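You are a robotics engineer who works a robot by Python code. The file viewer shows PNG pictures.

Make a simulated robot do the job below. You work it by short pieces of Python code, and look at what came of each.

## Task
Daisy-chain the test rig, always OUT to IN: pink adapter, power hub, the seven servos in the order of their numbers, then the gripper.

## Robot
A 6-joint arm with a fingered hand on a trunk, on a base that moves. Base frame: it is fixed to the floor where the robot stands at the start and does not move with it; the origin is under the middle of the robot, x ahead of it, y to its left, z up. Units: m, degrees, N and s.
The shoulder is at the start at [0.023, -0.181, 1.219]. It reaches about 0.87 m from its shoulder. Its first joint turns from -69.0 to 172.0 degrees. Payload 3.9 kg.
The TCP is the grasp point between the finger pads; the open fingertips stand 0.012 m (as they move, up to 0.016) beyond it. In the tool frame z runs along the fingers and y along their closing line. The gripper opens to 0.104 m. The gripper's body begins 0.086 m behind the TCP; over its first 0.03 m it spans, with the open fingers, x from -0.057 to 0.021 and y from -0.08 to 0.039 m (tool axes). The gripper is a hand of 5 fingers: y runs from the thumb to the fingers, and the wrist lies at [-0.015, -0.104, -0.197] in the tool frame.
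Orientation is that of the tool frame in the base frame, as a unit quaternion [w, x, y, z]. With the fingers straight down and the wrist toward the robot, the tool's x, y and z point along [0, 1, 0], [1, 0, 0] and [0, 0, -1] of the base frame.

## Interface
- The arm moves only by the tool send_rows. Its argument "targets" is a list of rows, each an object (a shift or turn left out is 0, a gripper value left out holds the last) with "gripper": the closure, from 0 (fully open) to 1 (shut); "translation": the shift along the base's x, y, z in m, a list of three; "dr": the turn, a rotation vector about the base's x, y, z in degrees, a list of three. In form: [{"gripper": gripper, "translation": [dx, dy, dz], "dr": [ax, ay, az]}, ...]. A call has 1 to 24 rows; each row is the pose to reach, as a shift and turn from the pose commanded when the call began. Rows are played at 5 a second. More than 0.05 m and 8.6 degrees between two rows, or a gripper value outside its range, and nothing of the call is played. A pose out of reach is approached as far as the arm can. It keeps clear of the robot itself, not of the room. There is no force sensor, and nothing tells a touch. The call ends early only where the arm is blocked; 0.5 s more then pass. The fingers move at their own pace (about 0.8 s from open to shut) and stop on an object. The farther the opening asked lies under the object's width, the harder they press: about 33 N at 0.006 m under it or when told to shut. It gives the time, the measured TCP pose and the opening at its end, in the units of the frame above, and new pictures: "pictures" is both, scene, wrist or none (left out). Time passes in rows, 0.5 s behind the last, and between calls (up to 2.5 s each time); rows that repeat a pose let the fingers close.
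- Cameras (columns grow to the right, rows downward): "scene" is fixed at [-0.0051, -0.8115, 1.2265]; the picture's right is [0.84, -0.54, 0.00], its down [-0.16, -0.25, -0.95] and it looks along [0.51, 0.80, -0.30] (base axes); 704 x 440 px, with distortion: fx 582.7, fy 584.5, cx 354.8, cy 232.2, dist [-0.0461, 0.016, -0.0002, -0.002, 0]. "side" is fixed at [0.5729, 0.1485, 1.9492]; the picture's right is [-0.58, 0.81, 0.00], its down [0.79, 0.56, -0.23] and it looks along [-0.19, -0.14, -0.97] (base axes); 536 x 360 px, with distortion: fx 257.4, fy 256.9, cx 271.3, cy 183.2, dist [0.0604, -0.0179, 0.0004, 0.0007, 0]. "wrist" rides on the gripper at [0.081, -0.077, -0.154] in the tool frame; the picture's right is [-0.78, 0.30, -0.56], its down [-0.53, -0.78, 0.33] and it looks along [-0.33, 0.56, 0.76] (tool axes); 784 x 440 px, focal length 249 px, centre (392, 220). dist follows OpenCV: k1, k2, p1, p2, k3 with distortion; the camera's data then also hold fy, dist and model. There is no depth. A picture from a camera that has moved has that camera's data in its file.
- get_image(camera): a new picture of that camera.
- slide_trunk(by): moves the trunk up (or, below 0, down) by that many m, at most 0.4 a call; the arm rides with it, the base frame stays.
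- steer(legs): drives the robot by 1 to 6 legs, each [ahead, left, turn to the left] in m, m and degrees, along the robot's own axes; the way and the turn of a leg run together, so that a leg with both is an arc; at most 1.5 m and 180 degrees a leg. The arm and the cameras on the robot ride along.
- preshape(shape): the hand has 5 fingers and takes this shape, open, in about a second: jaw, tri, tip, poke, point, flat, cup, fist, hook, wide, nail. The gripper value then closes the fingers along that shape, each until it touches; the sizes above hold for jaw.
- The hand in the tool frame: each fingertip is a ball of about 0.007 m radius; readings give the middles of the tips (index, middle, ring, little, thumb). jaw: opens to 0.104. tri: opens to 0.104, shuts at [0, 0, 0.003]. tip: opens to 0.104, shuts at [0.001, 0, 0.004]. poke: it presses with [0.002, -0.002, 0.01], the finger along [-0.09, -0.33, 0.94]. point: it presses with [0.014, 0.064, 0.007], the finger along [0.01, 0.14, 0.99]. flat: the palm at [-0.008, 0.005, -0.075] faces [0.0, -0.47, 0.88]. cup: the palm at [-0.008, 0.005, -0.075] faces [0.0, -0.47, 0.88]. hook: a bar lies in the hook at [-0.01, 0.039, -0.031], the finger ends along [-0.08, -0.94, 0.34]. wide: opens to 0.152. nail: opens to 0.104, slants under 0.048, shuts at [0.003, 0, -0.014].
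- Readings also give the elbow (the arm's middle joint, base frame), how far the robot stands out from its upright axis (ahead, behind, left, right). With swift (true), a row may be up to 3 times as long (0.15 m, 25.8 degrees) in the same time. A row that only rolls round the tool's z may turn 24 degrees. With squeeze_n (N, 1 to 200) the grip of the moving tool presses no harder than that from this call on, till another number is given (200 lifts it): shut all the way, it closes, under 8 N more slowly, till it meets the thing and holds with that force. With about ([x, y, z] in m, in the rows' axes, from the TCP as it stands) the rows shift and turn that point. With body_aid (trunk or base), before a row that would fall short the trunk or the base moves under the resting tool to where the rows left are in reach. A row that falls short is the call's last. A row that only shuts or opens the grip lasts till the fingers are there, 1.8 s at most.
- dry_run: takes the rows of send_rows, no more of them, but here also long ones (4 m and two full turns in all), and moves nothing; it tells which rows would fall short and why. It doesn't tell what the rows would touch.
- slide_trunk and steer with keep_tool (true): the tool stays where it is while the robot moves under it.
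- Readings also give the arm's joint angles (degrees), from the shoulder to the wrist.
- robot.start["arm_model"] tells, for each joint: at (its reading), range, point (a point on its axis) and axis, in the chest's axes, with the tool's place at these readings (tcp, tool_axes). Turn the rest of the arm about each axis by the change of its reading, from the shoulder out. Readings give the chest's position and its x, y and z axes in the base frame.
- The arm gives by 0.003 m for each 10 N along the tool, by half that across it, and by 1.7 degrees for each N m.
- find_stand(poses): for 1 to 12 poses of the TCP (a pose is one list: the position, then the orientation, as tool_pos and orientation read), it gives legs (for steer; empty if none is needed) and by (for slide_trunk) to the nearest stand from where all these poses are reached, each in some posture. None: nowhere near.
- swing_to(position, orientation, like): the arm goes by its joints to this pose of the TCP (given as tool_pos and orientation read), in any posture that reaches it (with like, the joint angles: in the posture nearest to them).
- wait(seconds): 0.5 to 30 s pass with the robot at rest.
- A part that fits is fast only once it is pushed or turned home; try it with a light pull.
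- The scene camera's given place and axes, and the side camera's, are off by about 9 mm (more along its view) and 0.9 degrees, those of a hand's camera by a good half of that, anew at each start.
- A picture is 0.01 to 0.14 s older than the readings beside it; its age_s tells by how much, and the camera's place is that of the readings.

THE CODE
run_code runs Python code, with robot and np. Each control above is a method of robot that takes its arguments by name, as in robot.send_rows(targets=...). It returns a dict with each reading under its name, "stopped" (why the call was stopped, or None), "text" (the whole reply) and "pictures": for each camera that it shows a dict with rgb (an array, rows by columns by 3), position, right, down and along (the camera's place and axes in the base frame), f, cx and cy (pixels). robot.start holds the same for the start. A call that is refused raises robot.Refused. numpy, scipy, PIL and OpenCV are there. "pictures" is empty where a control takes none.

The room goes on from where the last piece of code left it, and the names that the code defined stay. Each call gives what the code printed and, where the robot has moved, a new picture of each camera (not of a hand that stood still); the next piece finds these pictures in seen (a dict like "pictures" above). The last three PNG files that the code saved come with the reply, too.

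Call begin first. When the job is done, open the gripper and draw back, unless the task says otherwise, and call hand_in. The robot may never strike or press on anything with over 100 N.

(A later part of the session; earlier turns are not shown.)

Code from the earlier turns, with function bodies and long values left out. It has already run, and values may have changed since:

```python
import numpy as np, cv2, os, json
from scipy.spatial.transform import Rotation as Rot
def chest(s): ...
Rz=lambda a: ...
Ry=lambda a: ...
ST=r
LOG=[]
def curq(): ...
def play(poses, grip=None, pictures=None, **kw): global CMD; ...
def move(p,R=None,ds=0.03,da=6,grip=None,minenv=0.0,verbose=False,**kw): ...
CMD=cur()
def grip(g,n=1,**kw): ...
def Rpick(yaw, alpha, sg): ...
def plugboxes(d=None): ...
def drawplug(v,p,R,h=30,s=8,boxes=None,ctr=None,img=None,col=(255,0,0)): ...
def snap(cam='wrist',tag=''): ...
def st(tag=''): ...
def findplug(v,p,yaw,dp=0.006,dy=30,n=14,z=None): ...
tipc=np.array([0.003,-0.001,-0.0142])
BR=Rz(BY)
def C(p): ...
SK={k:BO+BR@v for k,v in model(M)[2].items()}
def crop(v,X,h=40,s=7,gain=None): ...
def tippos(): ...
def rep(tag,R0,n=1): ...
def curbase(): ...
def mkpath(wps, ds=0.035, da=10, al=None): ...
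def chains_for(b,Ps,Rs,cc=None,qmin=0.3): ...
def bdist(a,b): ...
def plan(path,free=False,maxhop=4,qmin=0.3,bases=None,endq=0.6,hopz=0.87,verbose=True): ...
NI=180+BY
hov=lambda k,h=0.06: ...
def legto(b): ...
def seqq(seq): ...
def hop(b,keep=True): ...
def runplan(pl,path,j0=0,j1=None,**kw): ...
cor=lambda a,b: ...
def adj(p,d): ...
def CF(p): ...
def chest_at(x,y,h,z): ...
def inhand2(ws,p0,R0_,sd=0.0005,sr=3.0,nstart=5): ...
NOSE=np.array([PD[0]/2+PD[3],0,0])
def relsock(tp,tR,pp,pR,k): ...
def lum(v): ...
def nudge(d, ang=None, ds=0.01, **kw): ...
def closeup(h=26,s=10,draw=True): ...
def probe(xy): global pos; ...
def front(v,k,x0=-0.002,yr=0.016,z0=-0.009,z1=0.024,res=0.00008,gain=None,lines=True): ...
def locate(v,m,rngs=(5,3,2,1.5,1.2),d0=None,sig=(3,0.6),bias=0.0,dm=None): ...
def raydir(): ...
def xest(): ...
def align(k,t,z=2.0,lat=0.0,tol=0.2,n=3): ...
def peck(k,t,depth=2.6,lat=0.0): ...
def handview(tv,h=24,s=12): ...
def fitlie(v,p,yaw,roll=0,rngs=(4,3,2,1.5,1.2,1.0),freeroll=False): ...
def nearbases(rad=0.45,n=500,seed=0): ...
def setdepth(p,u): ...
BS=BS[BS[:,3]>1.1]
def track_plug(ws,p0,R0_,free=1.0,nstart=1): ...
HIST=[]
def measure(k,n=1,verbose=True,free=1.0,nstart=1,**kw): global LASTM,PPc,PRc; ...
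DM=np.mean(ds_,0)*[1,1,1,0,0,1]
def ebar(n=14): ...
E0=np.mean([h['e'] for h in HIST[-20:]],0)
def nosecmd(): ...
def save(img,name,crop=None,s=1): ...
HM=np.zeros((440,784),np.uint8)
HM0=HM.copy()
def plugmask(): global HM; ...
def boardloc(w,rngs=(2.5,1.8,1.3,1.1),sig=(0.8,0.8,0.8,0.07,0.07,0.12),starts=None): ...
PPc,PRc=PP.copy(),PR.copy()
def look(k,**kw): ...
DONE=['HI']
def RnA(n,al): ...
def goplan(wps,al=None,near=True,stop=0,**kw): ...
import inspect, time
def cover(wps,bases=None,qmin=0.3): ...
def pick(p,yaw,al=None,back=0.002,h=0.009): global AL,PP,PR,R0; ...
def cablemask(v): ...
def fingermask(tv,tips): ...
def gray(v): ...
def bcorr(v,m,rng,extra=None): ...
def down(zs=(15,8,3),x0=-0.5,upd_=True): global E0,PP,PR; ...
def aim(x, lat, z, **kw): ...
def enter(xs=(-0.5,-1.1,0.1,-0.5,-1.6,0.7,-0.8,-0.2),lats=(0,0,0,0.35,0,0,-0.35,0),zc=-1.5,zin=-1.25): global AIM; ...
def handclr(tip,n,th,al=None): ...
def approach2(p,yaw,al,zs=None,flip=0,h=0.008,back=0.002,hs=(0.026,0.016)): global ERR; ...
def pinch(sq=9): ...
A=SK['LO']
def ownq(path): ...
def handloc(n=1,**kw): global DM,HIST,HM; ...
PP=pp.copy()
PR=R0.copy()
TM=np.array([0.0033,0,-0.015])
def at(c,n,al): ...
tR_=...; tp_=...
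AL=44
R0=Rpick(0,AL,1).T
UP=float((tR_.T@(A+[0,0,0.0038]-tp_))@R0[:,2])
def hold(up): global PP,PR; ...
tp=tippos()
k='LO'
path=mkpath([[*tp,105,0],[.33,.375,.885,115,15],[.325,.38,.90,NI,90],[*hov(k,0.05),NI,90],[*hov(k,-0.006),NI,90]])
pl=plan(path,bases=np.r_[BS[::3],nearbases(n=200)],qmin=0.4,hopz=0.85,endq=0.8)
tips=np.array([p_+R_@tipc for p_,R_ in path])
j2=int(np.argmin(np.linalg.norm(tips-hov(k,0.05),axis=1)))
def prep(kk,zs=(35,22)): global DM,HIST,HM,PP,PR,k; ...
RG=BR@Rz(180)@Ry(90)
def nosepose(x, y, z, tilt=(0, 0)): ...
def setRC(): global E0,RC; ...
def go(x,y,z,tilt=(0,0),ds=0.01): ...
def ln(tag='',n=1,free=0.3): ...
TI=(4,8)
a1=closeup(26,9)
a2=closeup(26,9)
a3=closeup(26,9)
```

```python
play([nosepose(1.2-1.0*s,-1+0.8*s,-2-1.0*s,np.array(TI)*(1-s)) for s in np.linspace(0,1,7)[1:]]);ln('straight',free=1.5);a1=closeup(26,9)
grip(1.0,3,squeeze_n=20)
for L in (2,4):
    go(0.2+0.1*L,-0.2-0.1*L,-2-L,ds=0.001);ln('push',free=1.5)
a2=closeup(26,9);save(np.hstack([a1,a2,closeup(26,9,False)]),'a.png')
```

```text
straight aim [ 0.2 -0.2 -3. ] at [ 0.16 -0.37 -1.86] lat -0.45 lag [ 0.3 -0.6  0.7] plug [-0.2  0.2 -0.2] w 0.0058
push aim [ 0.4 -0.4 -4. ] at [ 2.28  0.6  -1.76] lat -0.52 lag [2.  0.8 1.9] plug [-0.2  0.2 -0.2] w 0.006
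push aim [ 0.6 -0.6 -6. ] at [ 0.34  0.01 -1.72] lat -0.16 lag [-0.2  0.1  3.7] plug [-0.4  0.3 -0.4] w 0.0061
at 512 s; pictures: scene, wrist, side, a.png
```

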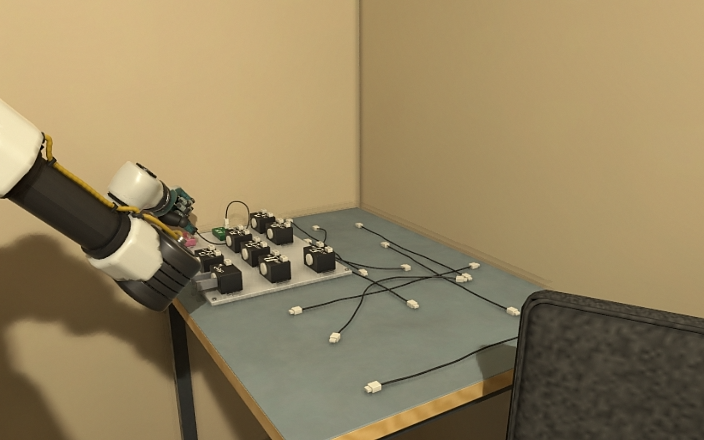

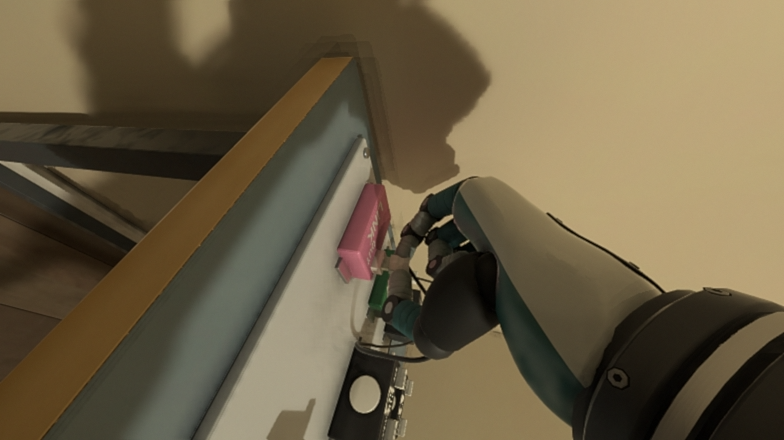

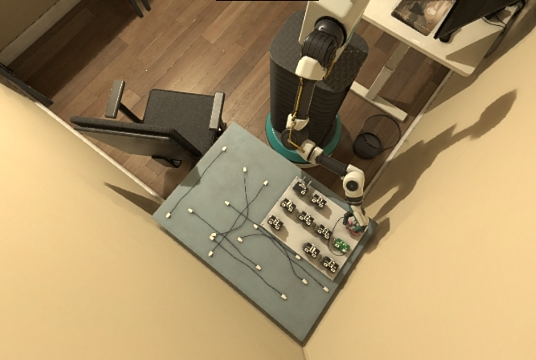

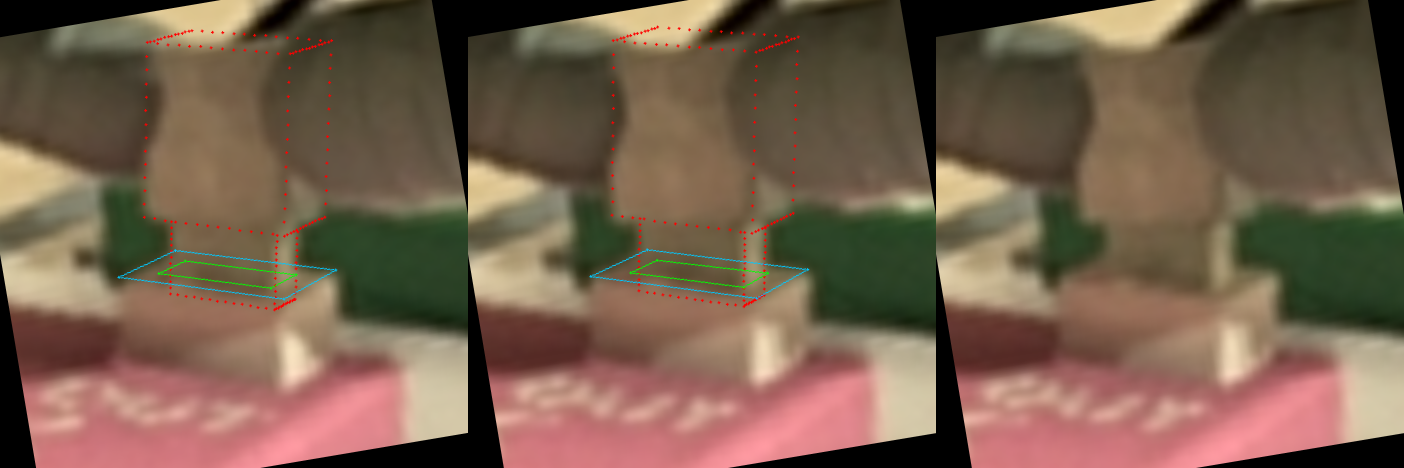

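```python
ims=[]
for z in (-8,-10,-12,-13.5):
    go(0.7,-0.7,z,ds=0.001);v2=look(k);ims.append(front(v2,k,yr=0.012,res=0.00008))
save(np.hstack(ims),'a.png')
```

```text
lag [0.9 0.7 4.9] hand [ 1.59  0.05 -3.05] (10, 12) 0.0064
lag [0.5 0.4 5.8] hand [ 1.22 -0.29 -4.19] (9, 11) 0.0062
lag [0.7 0.2 6.6] hand [ 1.36 -0.44 -5.39] (9, 11) 0.0063
lag [1.3 0.7 7.3] hand [ 1.99 -0.01 -6.18] (9, 10) 0.0064
at 514 s; pictures: scene, wrist, side, a.png
```

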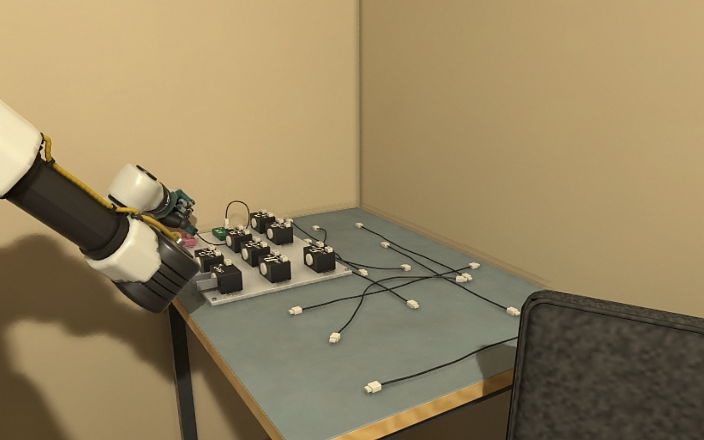

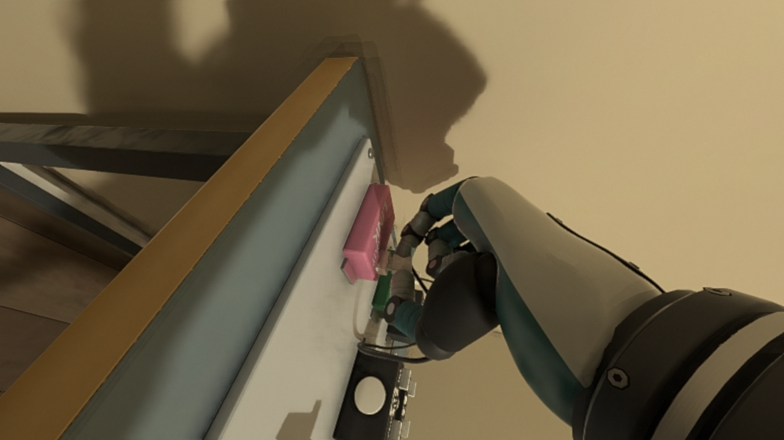

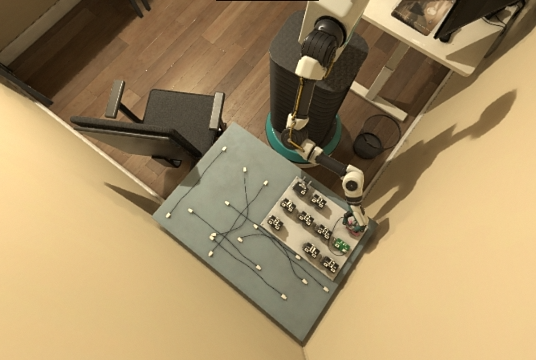

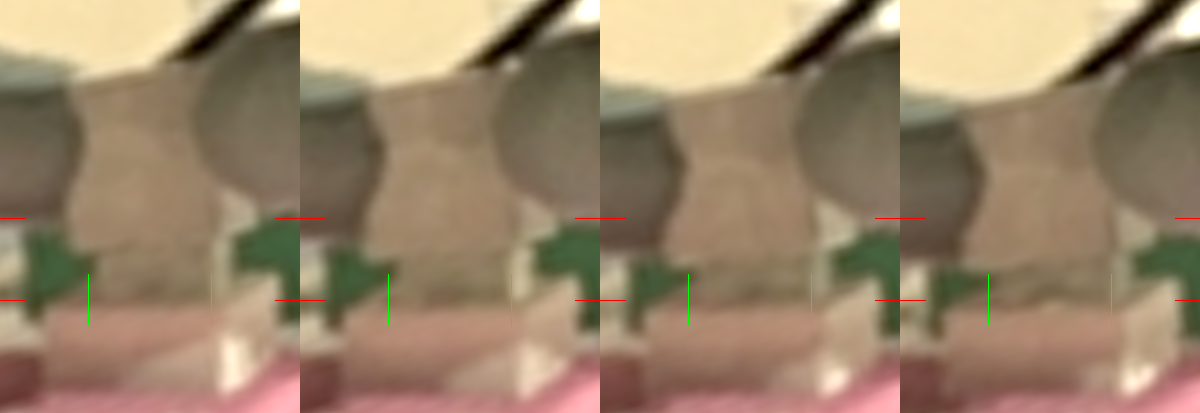

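```python
ims=[];st()
for x,y in ((-0.7,-0.7),(-2,-0.7),(-0.7,-1.8),(-0.7,0.5)):
    go(x,y,-13.5,ds=0.001);v2=look(k);st();ims.append(front(v2,k,x0=-0.0038,yr=0.012,res=0.00008))
save(np.hstack(ims),'a.png')
```

```text
dp [0.7 0.2 5.4] w 0.0064 [0.0039, 0.0109, -0.0126] [0.0, -0.0105, -0.0159]
lag [1.  0.2 7. ] hand [ 0.3  -0.49 -6.52] (6, 8) 0.0063
 dp [ 2.5 -1.   6.2] w 0.0063 [0.0039, 0.0109, -0.0126] [0.0, -0.0105, -0.0159]
lag [3.2 0.8 5.9] hand [ 1.19  0.08 -7.58] (7, 9) 0.0057
 dp [ 3.5 -1.   6. ] w 0.0057 [0.0039, 0.0109, -0.0126] [0.0, -0.0105, -0.0159]
lag [1.9 1.9 6. ] hand [ 1.18  0.12 -7.51] (7, 9) 0.0057
 dp [2.2 0.1 5.9] w 0.0057 [0.0039, 0.0109, -0.0126] [0.0, -0.0105, -0.0159]
lag [ 2.  -0.3  5.9] hand [ 1.27  0.24 -7.59] (6, 7) 0.0056
 dp [ 2.2 -2.   5.9] w 0.0056 [0.0039, 0.0109, -0.0126] [0.0, -0.0105, -0.0159]
at 517 s; pictures: scene, wrist, side, a.png
```

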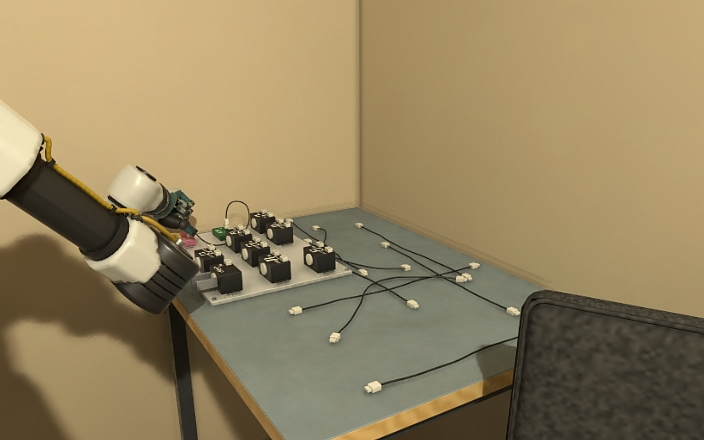

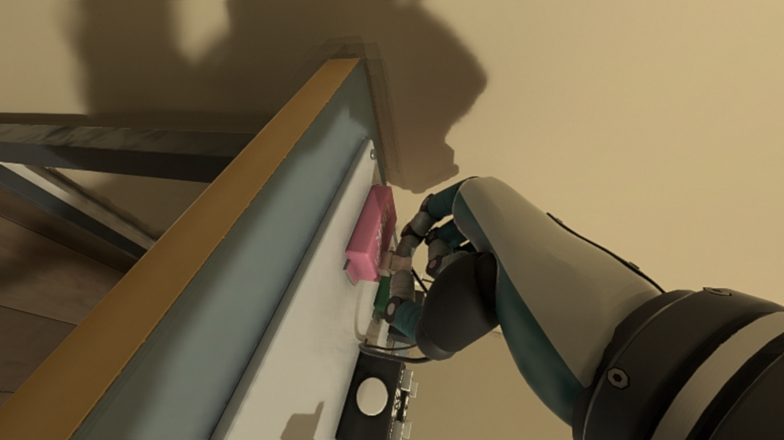

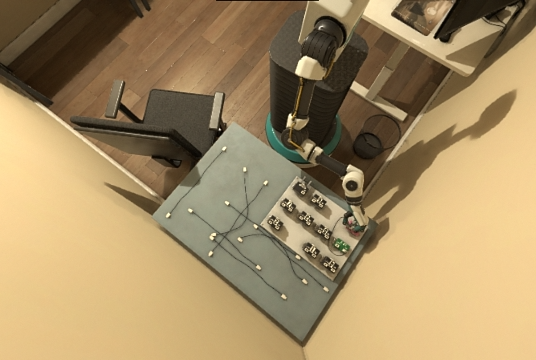

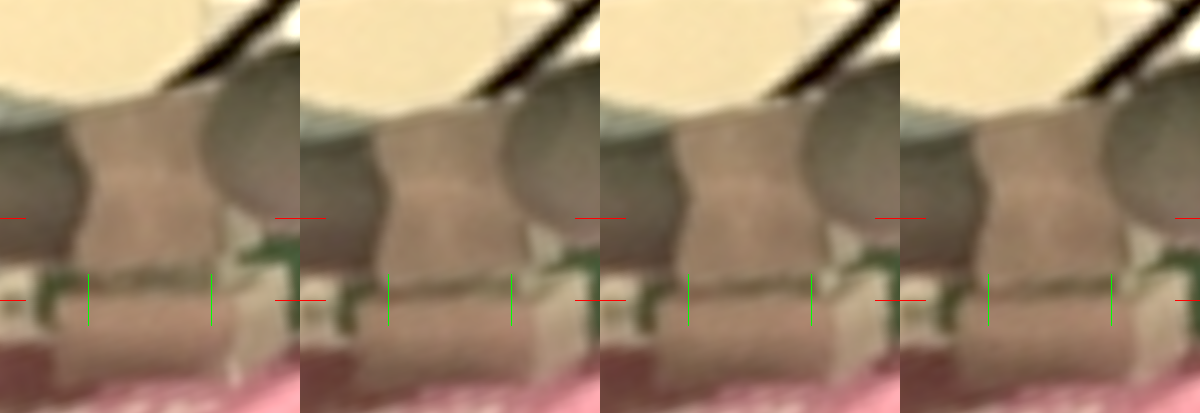

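```python
ims=[]
for x,y,z in ((-2,-0.7,-15),(-2,-0.7,-16.5),(-0.5,-0.3,-7.5)):
    go(x,y,z,ds=0.0015);v2=look(k);st();ims.append(front(v2,k,x0=-0.0038,yr=0.012,res=0.00008))
save(np.hstack(ims),'a.png')
```

```text
lag [3.3 0.9 7.4] hand [ 1.27  0.23 -7.61] (6, 7) 0.0056
 dp [ 3.5 -1.   7.4] w 0.0056 [0.0039, 0.0109, -0.0126] [0.0, -0.0105, -0.0159]
lag [2.8 0.5 9.3] hand [ 0.81 -0.19 -7.26] (6, 7) 0.0056
 dp [ 3.4 -1.1  8.8] w 0.0056 [0.0039, 0.0109, -0.0126] [0.0, -0.0105, -0.0159]
lag [ 1.8  0.2 -0.1] hand [ 1.31 -0.07 -7.54] (7, 9) 0.0056
 dp [ 2.  -1.5  0.1] w 0.0056 [0.0039, 0.0109, -0.0126] [0.0012, -0.0108, -0.0159]
at 519 s; pictures: scene, wrist, side, a.png
```

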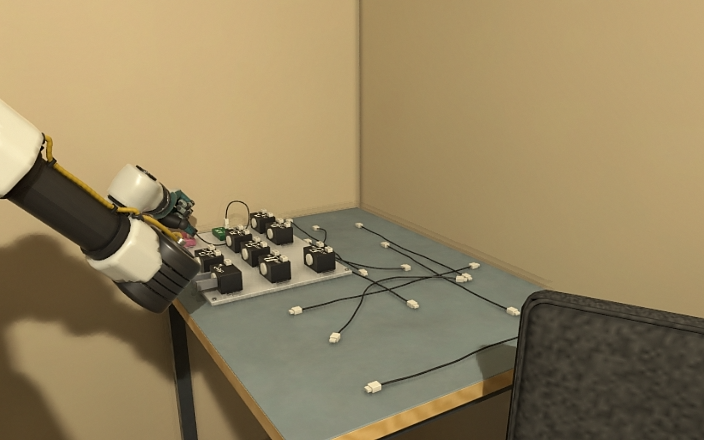

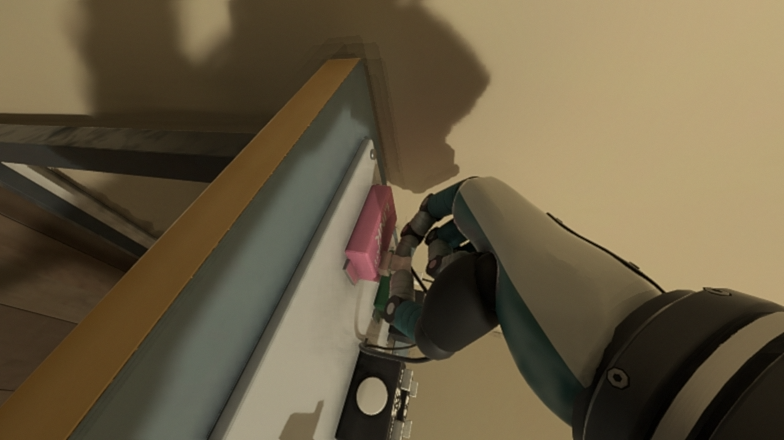

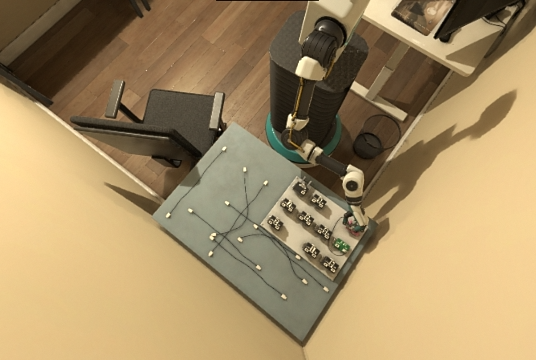

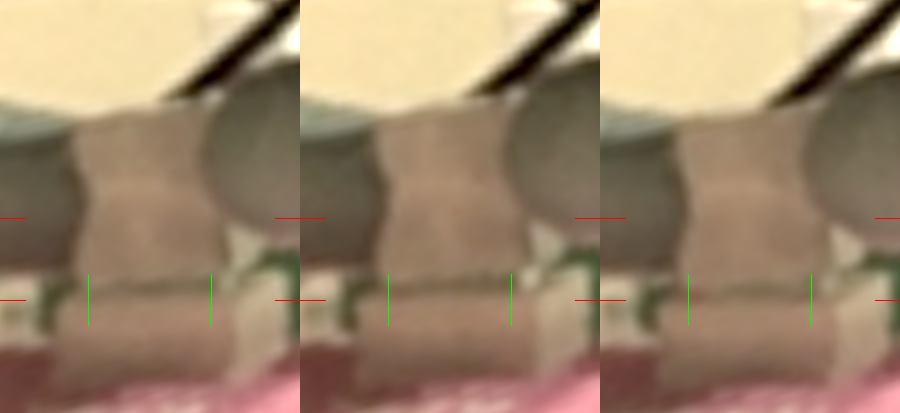

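```python
go(0.5,-0.2,-5.7,ds=0.0015);v2=look(k);a1=front(v2,k,x0=-0.0038,yr=0.012)
go(0.5,-0.2,-9,ds=0.002);go(0.8,-0.2,-7.8,ds=0.002)
grip(0.80,3)
move(CMD[0]+BR@[-0.016,0,0.003],ds=0.005,minenv=-0.02);move(CMD[0]+BR@[-0.03,0,0.012],ds=0.012,minenv=-0.02)
DONE.append('LO')
tp_,tR_,v2=handloc(3)
def seated(v2,kk,depth=6.5,h=22,s=9):
    return drawplug(v2,SK[kk]+[0,0,(13.5-depth)/1000],RG,h=h,s=s,ctr=SK[kk]+[0,0,0.005],boxes=plugboxes()[:1])
save(np.hstack([a1,front(v2,'LO',x0=-0.0038,yr=0.012),front(v2,'HI',x0=-0.0038,yr=0.012)]),'a.png')
```

```text
lag [ 0.5  0.  -0.7] hand [ 0.98 -0.13 -6.3 ] (8, 9) 0.0062
loc e [ 1.9 -2.1 -0.8] d [ 0.4 -1.1 -0.5  0.   0.  -0. ] (15, 19, array([1.3 , 0.58, 0.41, 0.11, 0.12, 0.26]))
at 526 s; pictures: scene, wrist, side, a.png
```

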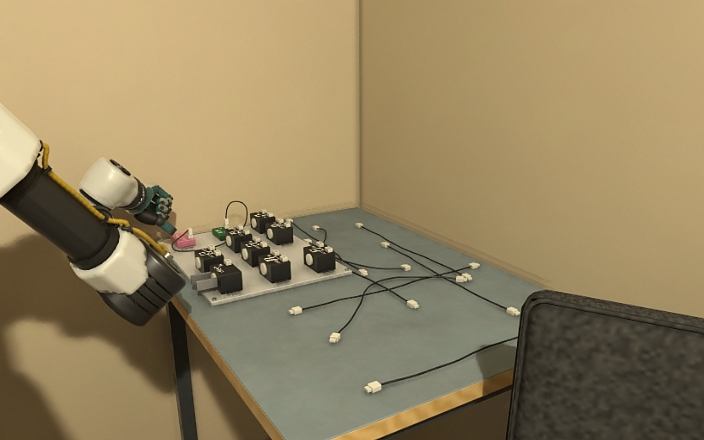

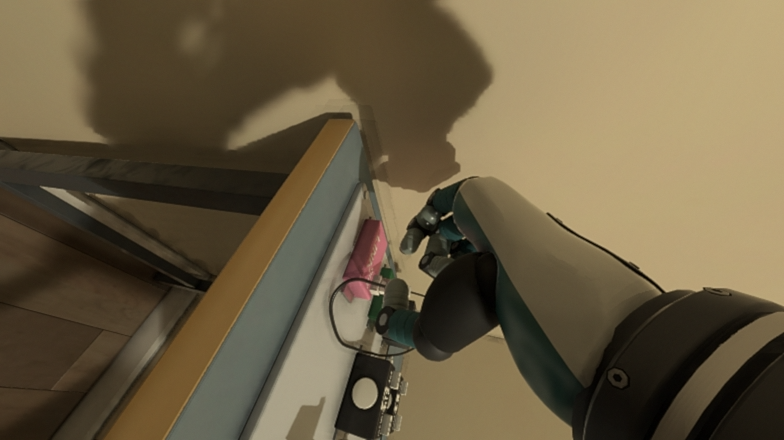

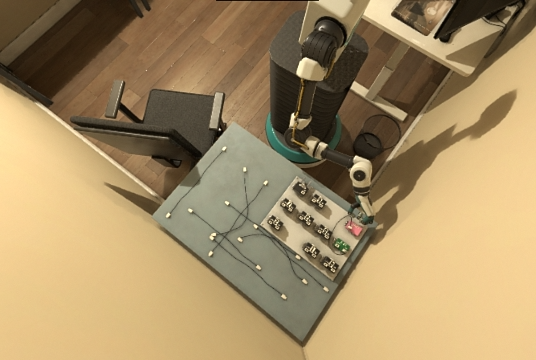

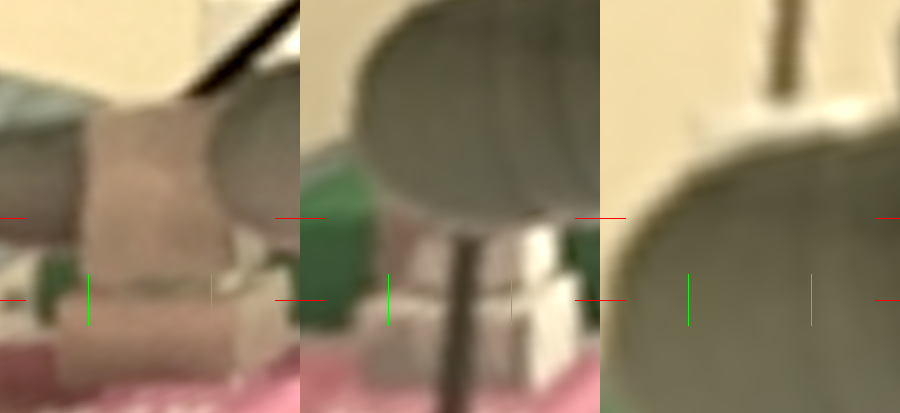

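```python
move(CMD[0]+BR@[0,0,0.02],ds=0.012,minenv=-0.02)
tp_,tR_,v2=handloc(4)
save(np.hstack([front(v2,'LO',x0=-0.0038,yr=0.012),front(v2,'HI',x0=-0.0038,yr=0.012)]),'a.png')
save(np.hstack([seated(v2,'LO'),seated(v2,'HI')]),'b.png')
```

```text
loc e [ 1.1 -2.9 -0.5] d [-1.7 -1.6  1.   0.  -0.   0.2] (24, 30, array([1.12, 0.56, 0.43, 0.1 , 0.1 , 0.23]))
at 526 s; pictures: scene, wrist, side, a.png, b.png
```

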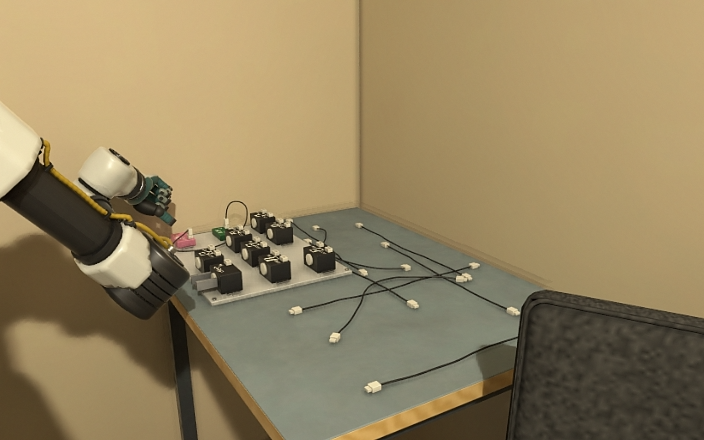

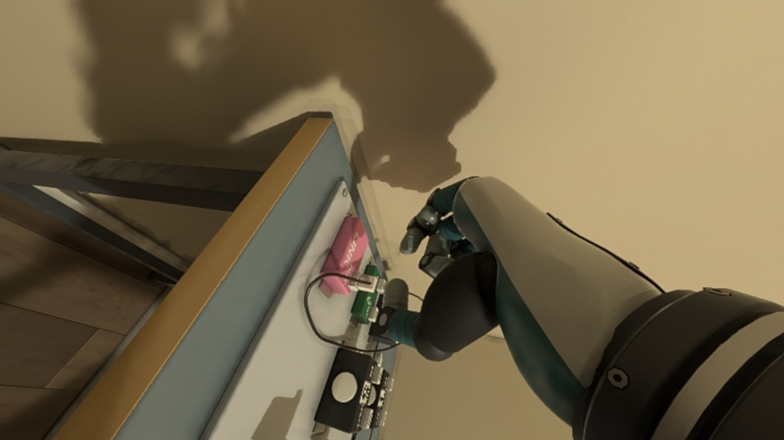

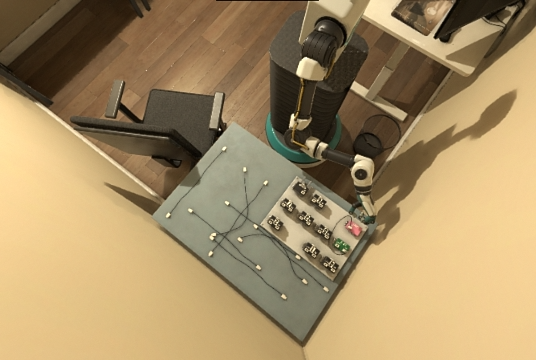

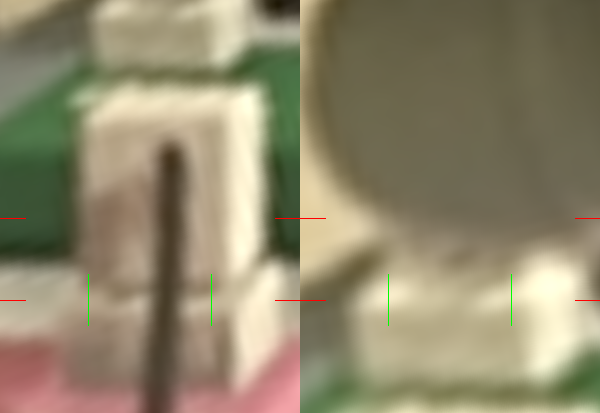

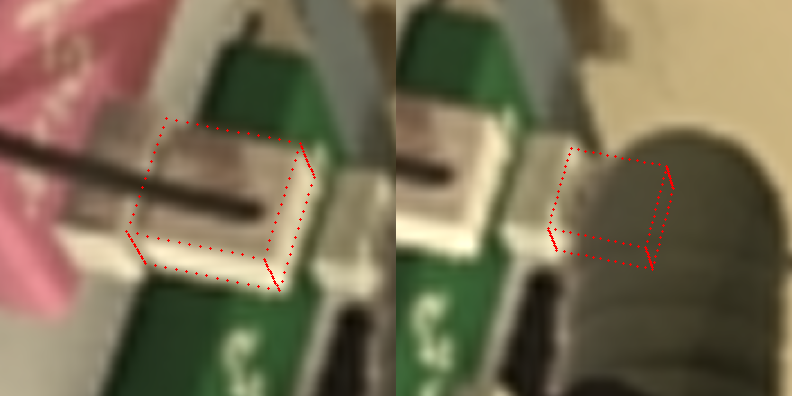

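```python
def nth():
    R=CMD[1];n=np.degrees(np.arctan2(R[0,1],-R[1,1]))+180;n=np.degrees(np.arctan2(-R[0,1],R[1,1]))+180
    y=R[:,1];n=np.degrees(np.arctan2(y[0],-y[1]));n=n+360 if n<-100 else n
    z=Rz(-n)@R[:,2];return n,np.degrees(np.arctan2(-z[0],-z[2]))
def here(): return [*tippos(),*nth()]
def route(wps,tail=0,hopz=0.83,qs=(0.5,0.33),endq=0.6,run=True,ds=0.025,da=7):
    # wps: x,y,z of the fingertip middle, nose yaw, hand lean (+ toward the nose side, - tilted behind); the last `tail` waypoints are only planned
    wps=[here()]+[list(w) for w in wps];path=mkpath(wps,al=0);j=len(mkpath(wps[:len(wps)-tail],al=0))-1;t=time.time();pl=None
    own=[c for c in chains_for(curbase(),np.array([a for a,b in path]),np.array([b for a,b in path]),chest(ST),qmin=0.05) if c['j0']==0 and c['j1']==len(path)-1 and np.abs(c['Q'][0]-curq()).max()<15]
    if own and own[0]['u'].min()>0.3 and own[0]['u'][j:].min()>0.65: pl=[(own[0],0,len(path)-1)];print('same stand, u',round(own[0]['u'].min(),2))
    for i,q in enumerate(qs):
        if pl is not None: break
        pl=plan(path,bases=np.r_[BS[::2] if i==0 else BS,nearbases(n=200+150*i,seed=i)],qmin=q,hopz=hopz,endq=endq if i==0 else min(endq,0.45),verbose=i>0)
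    print('planned in %.0f s'%(time.time()-t))
    if pl is None: raise RuntimeError('no plan')
    global PL;PL=(pl,path,j)
    if run: runpl(ds=ds,da=da)
def runpl(**kw):
    pl,path,j=PL;runplan(pl,path,0,j,**kw)
    c=pl[-1][0]
    if pl[-1][1]>=j and bdist(c['b'],curbase())>0.035: hop(c['b'])
print(here())
route([[.27,.37,.95,NI,46],[.45,.37,.98,150,15],[.59,.41,.93,100,-25],[.60,.432,.85,90,-32],[.60,.436,.81,90,-32]],tail=1)
w=snap();p,yaw,s_=findplug(C(w),[.60,.438,0],90);print(p,yaw,s_)
save(drawplug(C(w),p,Rz(yaw),h=50,s=6),'a.png')
```

```text
[np.float64(0.2869388758304316), np.float64(0.3845019478002255), np.float64(0.8748308499543279), np.float64(178.6269587423059), np.float64(46.68656832680025)]
base [-0.24 -0.14 93.5   1.17] poses 0 10 u 0.86 [ 15.  38.  96.  -6. -70.  -5.] [ 53.  54.  53.  22. -75.   6.]
base [-0.08 -0.08 76.78  1.17] poses 10 21 u 0.84 [  45.   24.   92.    3. -100.   12.] [ 47.  25.  45.  -6. -48.  81.]
planned in 9 s
hop to [-0.082 -0.082 77.     1.167] want [-0.082 -0.081 76.776  1.17 ] u 0.86 tool moved [ 1.1 -2.4 -0.2] q [  45.   24.   93.    2. -100.   12.]
[0.599  0.4373 0.8033] 86.90925885479652 21.244489959184
at 539 s; pictures: scene, wrist, side, a.png
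```

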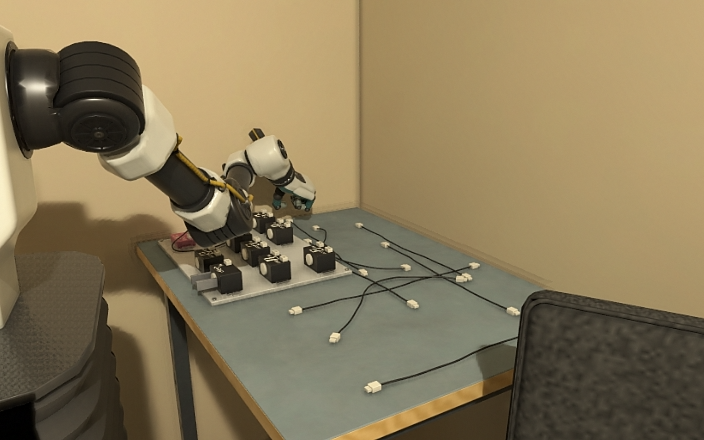

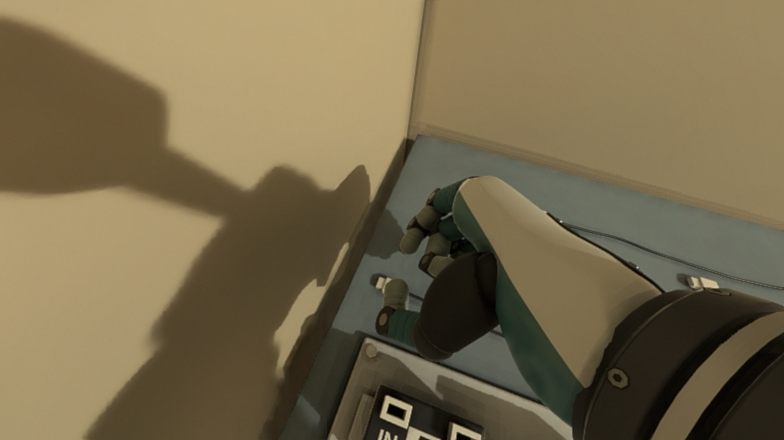

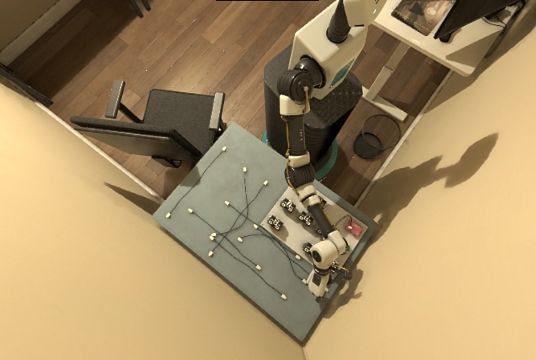

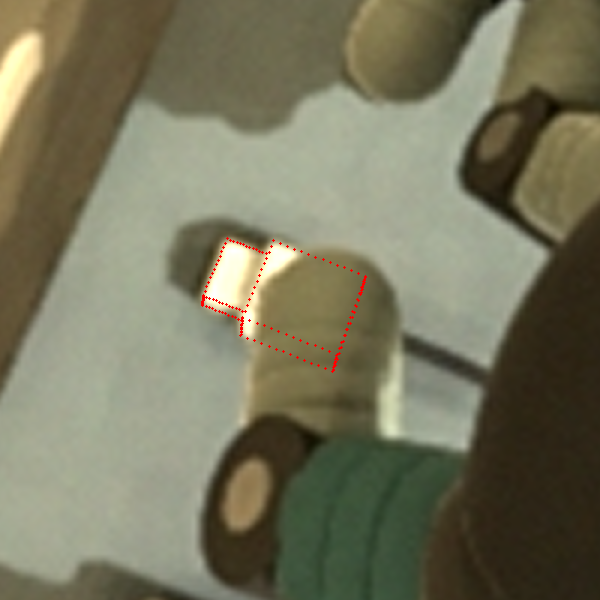

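```python
grip(0.77,2)
p,yaw=approach2(p,89,32,h=0.0088,back=0.0025,hs=(0.022,0.016))
def pinch(sq=10,press=0.002):
    grip(0.85,3,squeeze_n=5);move(CMD[0]+[0,0,-press],ds=0.0015,minenv=-0.03);grip(1.0,4,squeeze_n=sq);st('shut')
    move(CMD[0]+[0,0,0.012+press],ds=0.0045,minenv=-0.03)
pinch(12,0.0025);R0=Rpick(0,32,1).T
im,pp,pR=rep('held',R0,2);save(im,'a.png')
A=SK['1O'];h_=here()
route([[.60,.41,.87,95,-32],[.56,.32,.90,135,-25],[*A[:2],.88,140,-25],[*A[:2],A[2]+0.008,140,-25],[*A[:2],A[2]+0.004,140,-44],[*A[:2],.875,140,-44]],tail=3,run=False,hopz=0.81)
```

```text
plug [0.6005 0.4372 0.8033] 88.5 spread [0.43 0.07 0.  ] scores [48, 42] bias [ 0.2  0.9 -1.7]
down dp [ 1.1 -0.1  3.7] w 0.0241 [0.0023, 0.0194, -0.0134] [0.0044, -0.0204, -0.0147]
shut dp [-1.  -1.1  1.4] w 0.0088 [0.0052, 0.0095, -0.0143] [0.0029, -0.0124, -0.0153]
held dp [-0.5 -1.4 -0.2] w 0.008 [0.0036, 0.0102, -0.0138] [0.0032, -0.0117, -0.0141]
   fit 29.1 p [ 2.9  -0.25 -9.43] mid [-2.   0.4  4.1] rpy [-2.3  1.2  1.5] px [397.16 266.96]
base [-0.08 -0.08 77.    1.17] poses 0 2 u 0.9 [ 46.  25.  48.  -7. -50.  82.] [ 40.  32.  65.   6. -60.  73.]
base [-0.08 -0.15 76.13  1.17] poses 2 13 u 1.15 [ 58.  23.  39.  -4. -50.  70.] [ 19.  54.  83.  77. -49.  29.]
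planned in 5 s
at 547 s; pictures: scene, wrist, side, a.png
```

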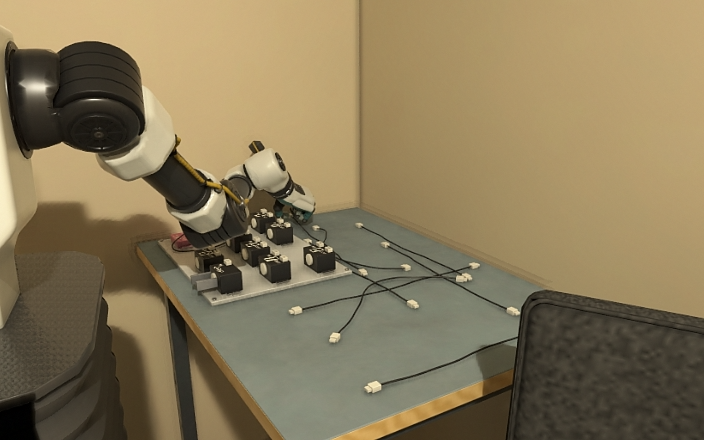

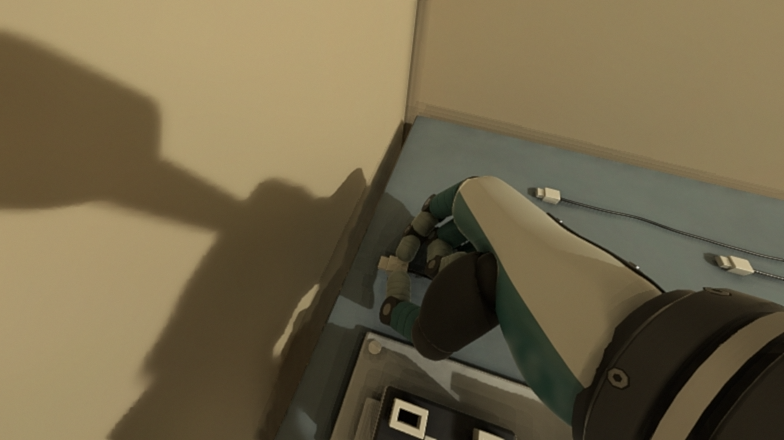

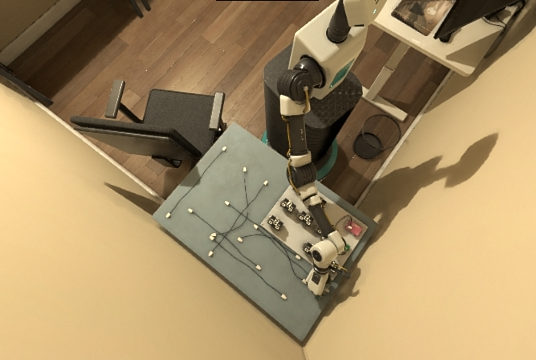

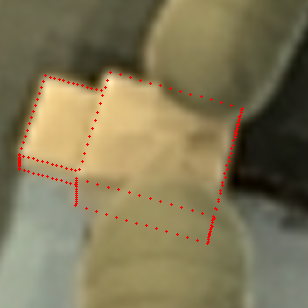

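```python
def toanvil(kA,a0,via=(),n=107,a1=44,**kw):
    A=SK[kA]
    route(list(via)+[[*A[:2],A[2]+0.035,n,-a0],[*A[:2],A[2]+0.008,n,-a0],[*A[:2],A[2]+0.004,n,-a1],[*A[:2],A[2]+0.03,n,-a1]],tail=3,**{'hopz':0.81,**kw})
def anvil(kA,a0,n=107,a1=44):
    global AL,R0,UP
    A=SK[kA];R=Rpick(n,a0,1);Ra=Rpick(0,a0,1).T;pn=TM+Ra@[0.0012,0,-0.0045]
    move(A+[0,0,0.0038+0.014]-R@pn,R,ds=0.012,minenv=-0.005);st('hover')
    if ST['grip_width']<0.0045: raise RuntimeError('grip is poor')
    tp_,tR_,v2=handloc();e=tp_-CMD[0];ims=[crop(v2,tp_+tR_@TM,26,6)[0]]
    move(A+[0,0,0.0038+0.004]-R@pn-e,ds=0.006,minenv=-0.01)
    tp_,tR_,v2=handloc();e=0.5*(e+tp_-CMD[0])
    move(A+[0,0,0.0038-0.0006]-R@pn-e,ds=0.0025,minenv=-0.02)
    grip(1.0,3,squeeze_n=2);c0=CMD[0]+CMD[1]@TM
    m=int(max(8,(a1-a0)/3.5));ss=np.linspace(0,1,m+1)[1:]
    play([at(c0+[0,0,-0.0038*min(1,1.6*s)],n,a0+(a1-a0)*s) for s in ss])
    for i in range(3):
        tp_,tR_,v2=handloc();h=(tp_+tR_@TM-A)*1000;lagz=(tp_-CMD[0]-e)[2]*1000;print('tip mid over rim',np.round(h,1),'lag',round(lagz,1))
        if h[2]<5.6 or lagz>1.5 or i==2: break
        move(CMD[0]+[0,0,-(h[2]-4.4)/1000],ds=0.001,minenv=-0.03)
    ims.append(crop(v2,tp_+tR_@TM,26,6)[0])
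    grip(1.0,3,squeeze_n=14);tp2,tR_,v2=handloc(2);tp_=0.5*(tp_+tp2)
    AL=a1;R0=Rpick(0,AL,1).T;UP=float((tR_.T@(A+[0,0,0.0038]-tp_))@R0[:,2]);print('up',round(UP*1000,1))
    move(CMD[0]+[0,0,0.02],ds=0.005,minenv=-0.03)
    im=hold(UP);return np.hstack([cv2.resize(i_,(312,312)) for i_ in ims]+[cv2.resize(im,(624,312))])
toanvil('1O',32,via=[[.60,.41,.87,95,-32],[.56,.33,.895,105,-32]])
save(anvil('1O',32),'a.png')
```

```text
base [-0.08 -0.08 77.    1.17] poses 0 1 u 0.9 [ 46.  25.  48.  -7. -50.  82.] [ 43.  28.  58.  -0. -56.  77.]
base [-0.08 -0.11 74.03  1.17] poses 1 11 u 1.3 [ 53.  20.  43.  -8. -49.  76.] [  5.  48. 104.  22. -50.  91.]
planned in 5 s
hop to [-0.077 -0.112 74.1    1.169] want [-0.075 -0.113 74.027  1.17 ] u 0.92 tool moved [ 1.8 -2.3  0.4] q [ 53.  21.  44.  -8. -51.  76.]
hover dp [0.  1.3 0.1] w 0.0081 [0.0036, 0.0102, -0.0138] [0.0032, -0.0117, -0.0141]
loc e [-0.9  0.6  0.5] d [-1.2 -0.9  0.4 -0.   0.   0. ] (61, 74, array([0.15, 0.17, 0.32, 0.09, 0.1 , 0.07]))
loc e [-0.2 -0.5 -0.4] d [-0.2 -0.8 -0.7 -0.   0.   0.2] (62, 75, array([0.13, 0.17, 0.3 , 0.1 , 0.09, 0.07]))
loc e [-0.7 -0.2  1.5] d [ 0.6 -1.1  0.1 -0.   0.   0.2] (69, 84, array([0.13, 0.18, 0.3 , 0.1 , 0.1 , 0.07]))
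tip mid over rim [ 0.2 -1.4  5.3] lag 1.4
loc e [-0.1 -0.2  1.3] d [ 0.7 -1.1  0.  -0.   0.   0.1] (68, 83, array([0.13, 0.17, 0.29, 0.1 , 0.1 , 0.07]))
up 11.7
held dp [ 0.  -1.3 -0.3] w 0.0075 [0.0041, 0.0094, -0.0126] [0.0018, -0.0124, -0.0147]
   fit 19.6 p [  4.11  -0.75 -12.13] mid [-1.7  1.   0.5] rpy [ 4.8 -8.7  5.9] px [397.85 266.04]
PP [  4.36   0.7  -12.01] rpy [-0.1 -0.3  9.2] score 27
at 561 s; pictures: scene, wrist, side, a.png
```

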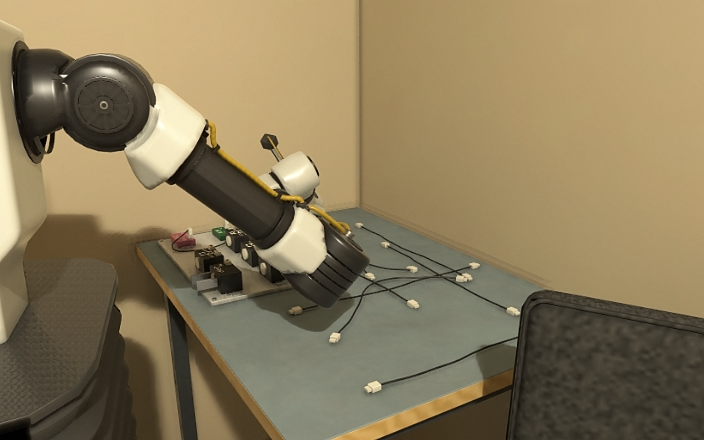

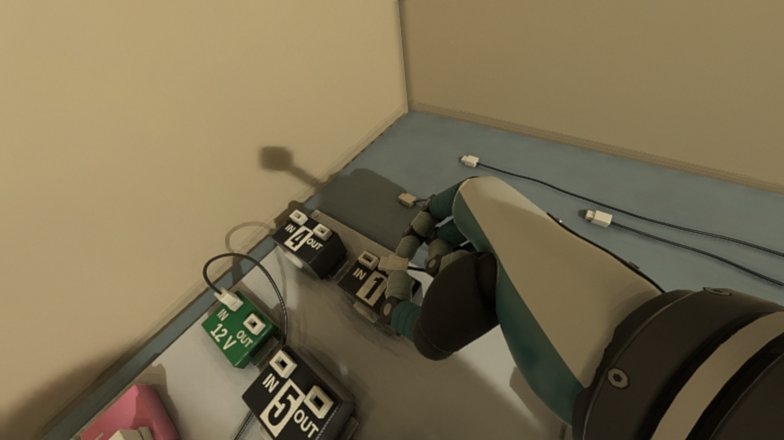

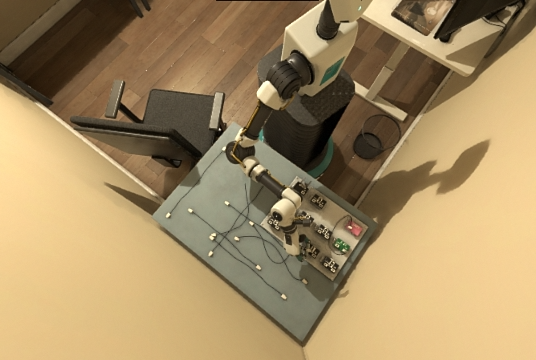

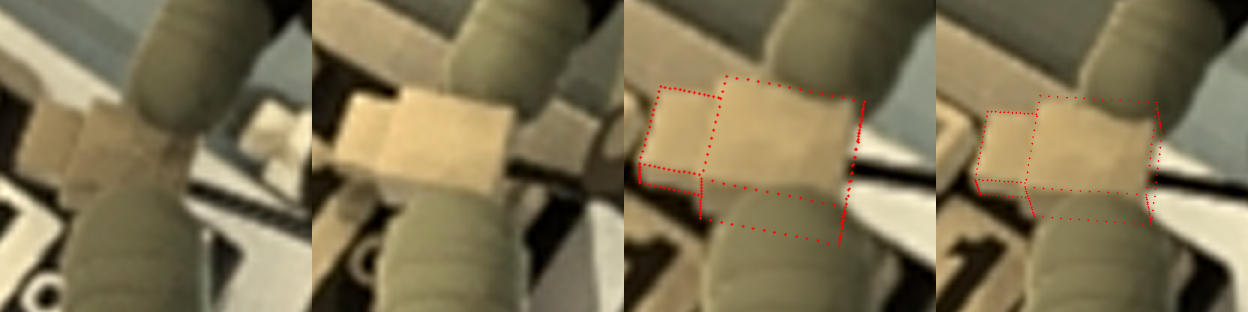

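```python
def tosock(kk,via=(),**kw):
    th=90-AL
    route(list(via)+[[*hov(kk,0.05),NI,th],[*hov(kk,0.0),NI,th-8],[*hov(kk,-0.008),NI,th]],tail=2,**{'hopz':0.86,'endq':0.75,**kw});st('hover')
def prep(kk,zs=(35,22)):
    global k,HIST,DM,HM,PP,PR
    k=kk;HIST=[];DM=np.zeros(6);HM=HM0.copy()
    r,a=measure(k,2,free=2,nstart=5,rngs=(5,4,3,2,1.5,1.2),sig=(3,3,2,.07,.07,.4));DM=LASTM['d'].copy();ds=[];plugmask();PS=[(PPc,PRc)];ims=[closeup(26,6)]
    for z in zs:
        nudge(np.array([0,0,z])-r,-a);r,a=measure(k,2,free=2,nstart=4,rngs=(3,2,1.5,1.2),sig=(2,2,1.5,.07,.07,.3));ds.append(LASTM['d'].copy());DM=np.mean(ds,0);PS.append((PPc,PRc));ims.append(closeup(26,6))
    PP=np.median([p for p,R in PS],0);PR=R0@Rot.from_rotvec([0,0,np.median([Rot.from_matrix(R0.T@R).as_rotvec()[2] for p,R in PS])]).as_matrix()
    print('PP',np.round(PP*1000,2),'yaws',[round(Rot.from_matrix(R0.T@R).as_rotvec(degrees=True)[2],1) for p,R in PS])
    plugmask();return np.hstack(ims+[closeup(26,6,False)])
tosock('1I',via=[[.53,.29,.915,120,-25],[.525,.30,.93,160,25]])
save(prep('1I'),'a.png')
```

```text
base [-0.08 -0.11 74.1   1.17] poses 0 11 u 1.3 [  5.  47. 103.  22. -49.  90.] [ 35.  25.  95.   1. -83. -17.]
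base [-0.15 -0.07 77.55  1.17] poses 11 16 u 1.3 [ 23.  50.  95.  22. -73.  -7.] [ 14.  43.  92.   9. -54. -18.]
planned in 7 s
hop to [-0.154 -0.073 77.3    1.168] want [-0.155 -0.069 77.546  1.168] u 0.94 tool moved [-1.3  0.2 -0.2] q [ 24.  49.  95.  21. -74.  -8.]
hover dp [ 0.5  0.6 -1.4] w 0.0075 [0.0041, 0.0094, -0.0126] [0.0018, -0.0124, -0.0147]
rel [-4.11 -1.   48.61] lat 0.92 ang [-6.3  0.8 -0.4] | e [ 0.46 -0.65 -1.15] d [-0.2 -0.4  0.1] 78 0.1 | plug 25 [ 0.23 -0.45  0.22] -2.8 w 0.0075
rel [ 0.66 -0.15 35.8 ] lat -0.50 ang [ 0.4  0.8 -0. ] | e [ 1.29 -0.84 -0.19] d [-0.   0.2  0.4] 68 0.1 | plug 26 [ 0.35 -0.49  0.34] -3.1 w 0.0075
rel [-0.62 -0.6  21.19] lat -0.28 ang [-1.   1.   0.1] | e [ 0.88 -1.32 -1.1 ] d [ 0.5 -0.7  1.4] 58 0.11 | plug 26 [ 0.33 -0.37  0.32] -2.2 w 0.0075
PP [  4.69   0.25 -11.68] yaws [np.float64(6.4), np.float64(6.1), np.float64(7.0)]
at 572 s; pictures: scene, wrist, side, a.png
```

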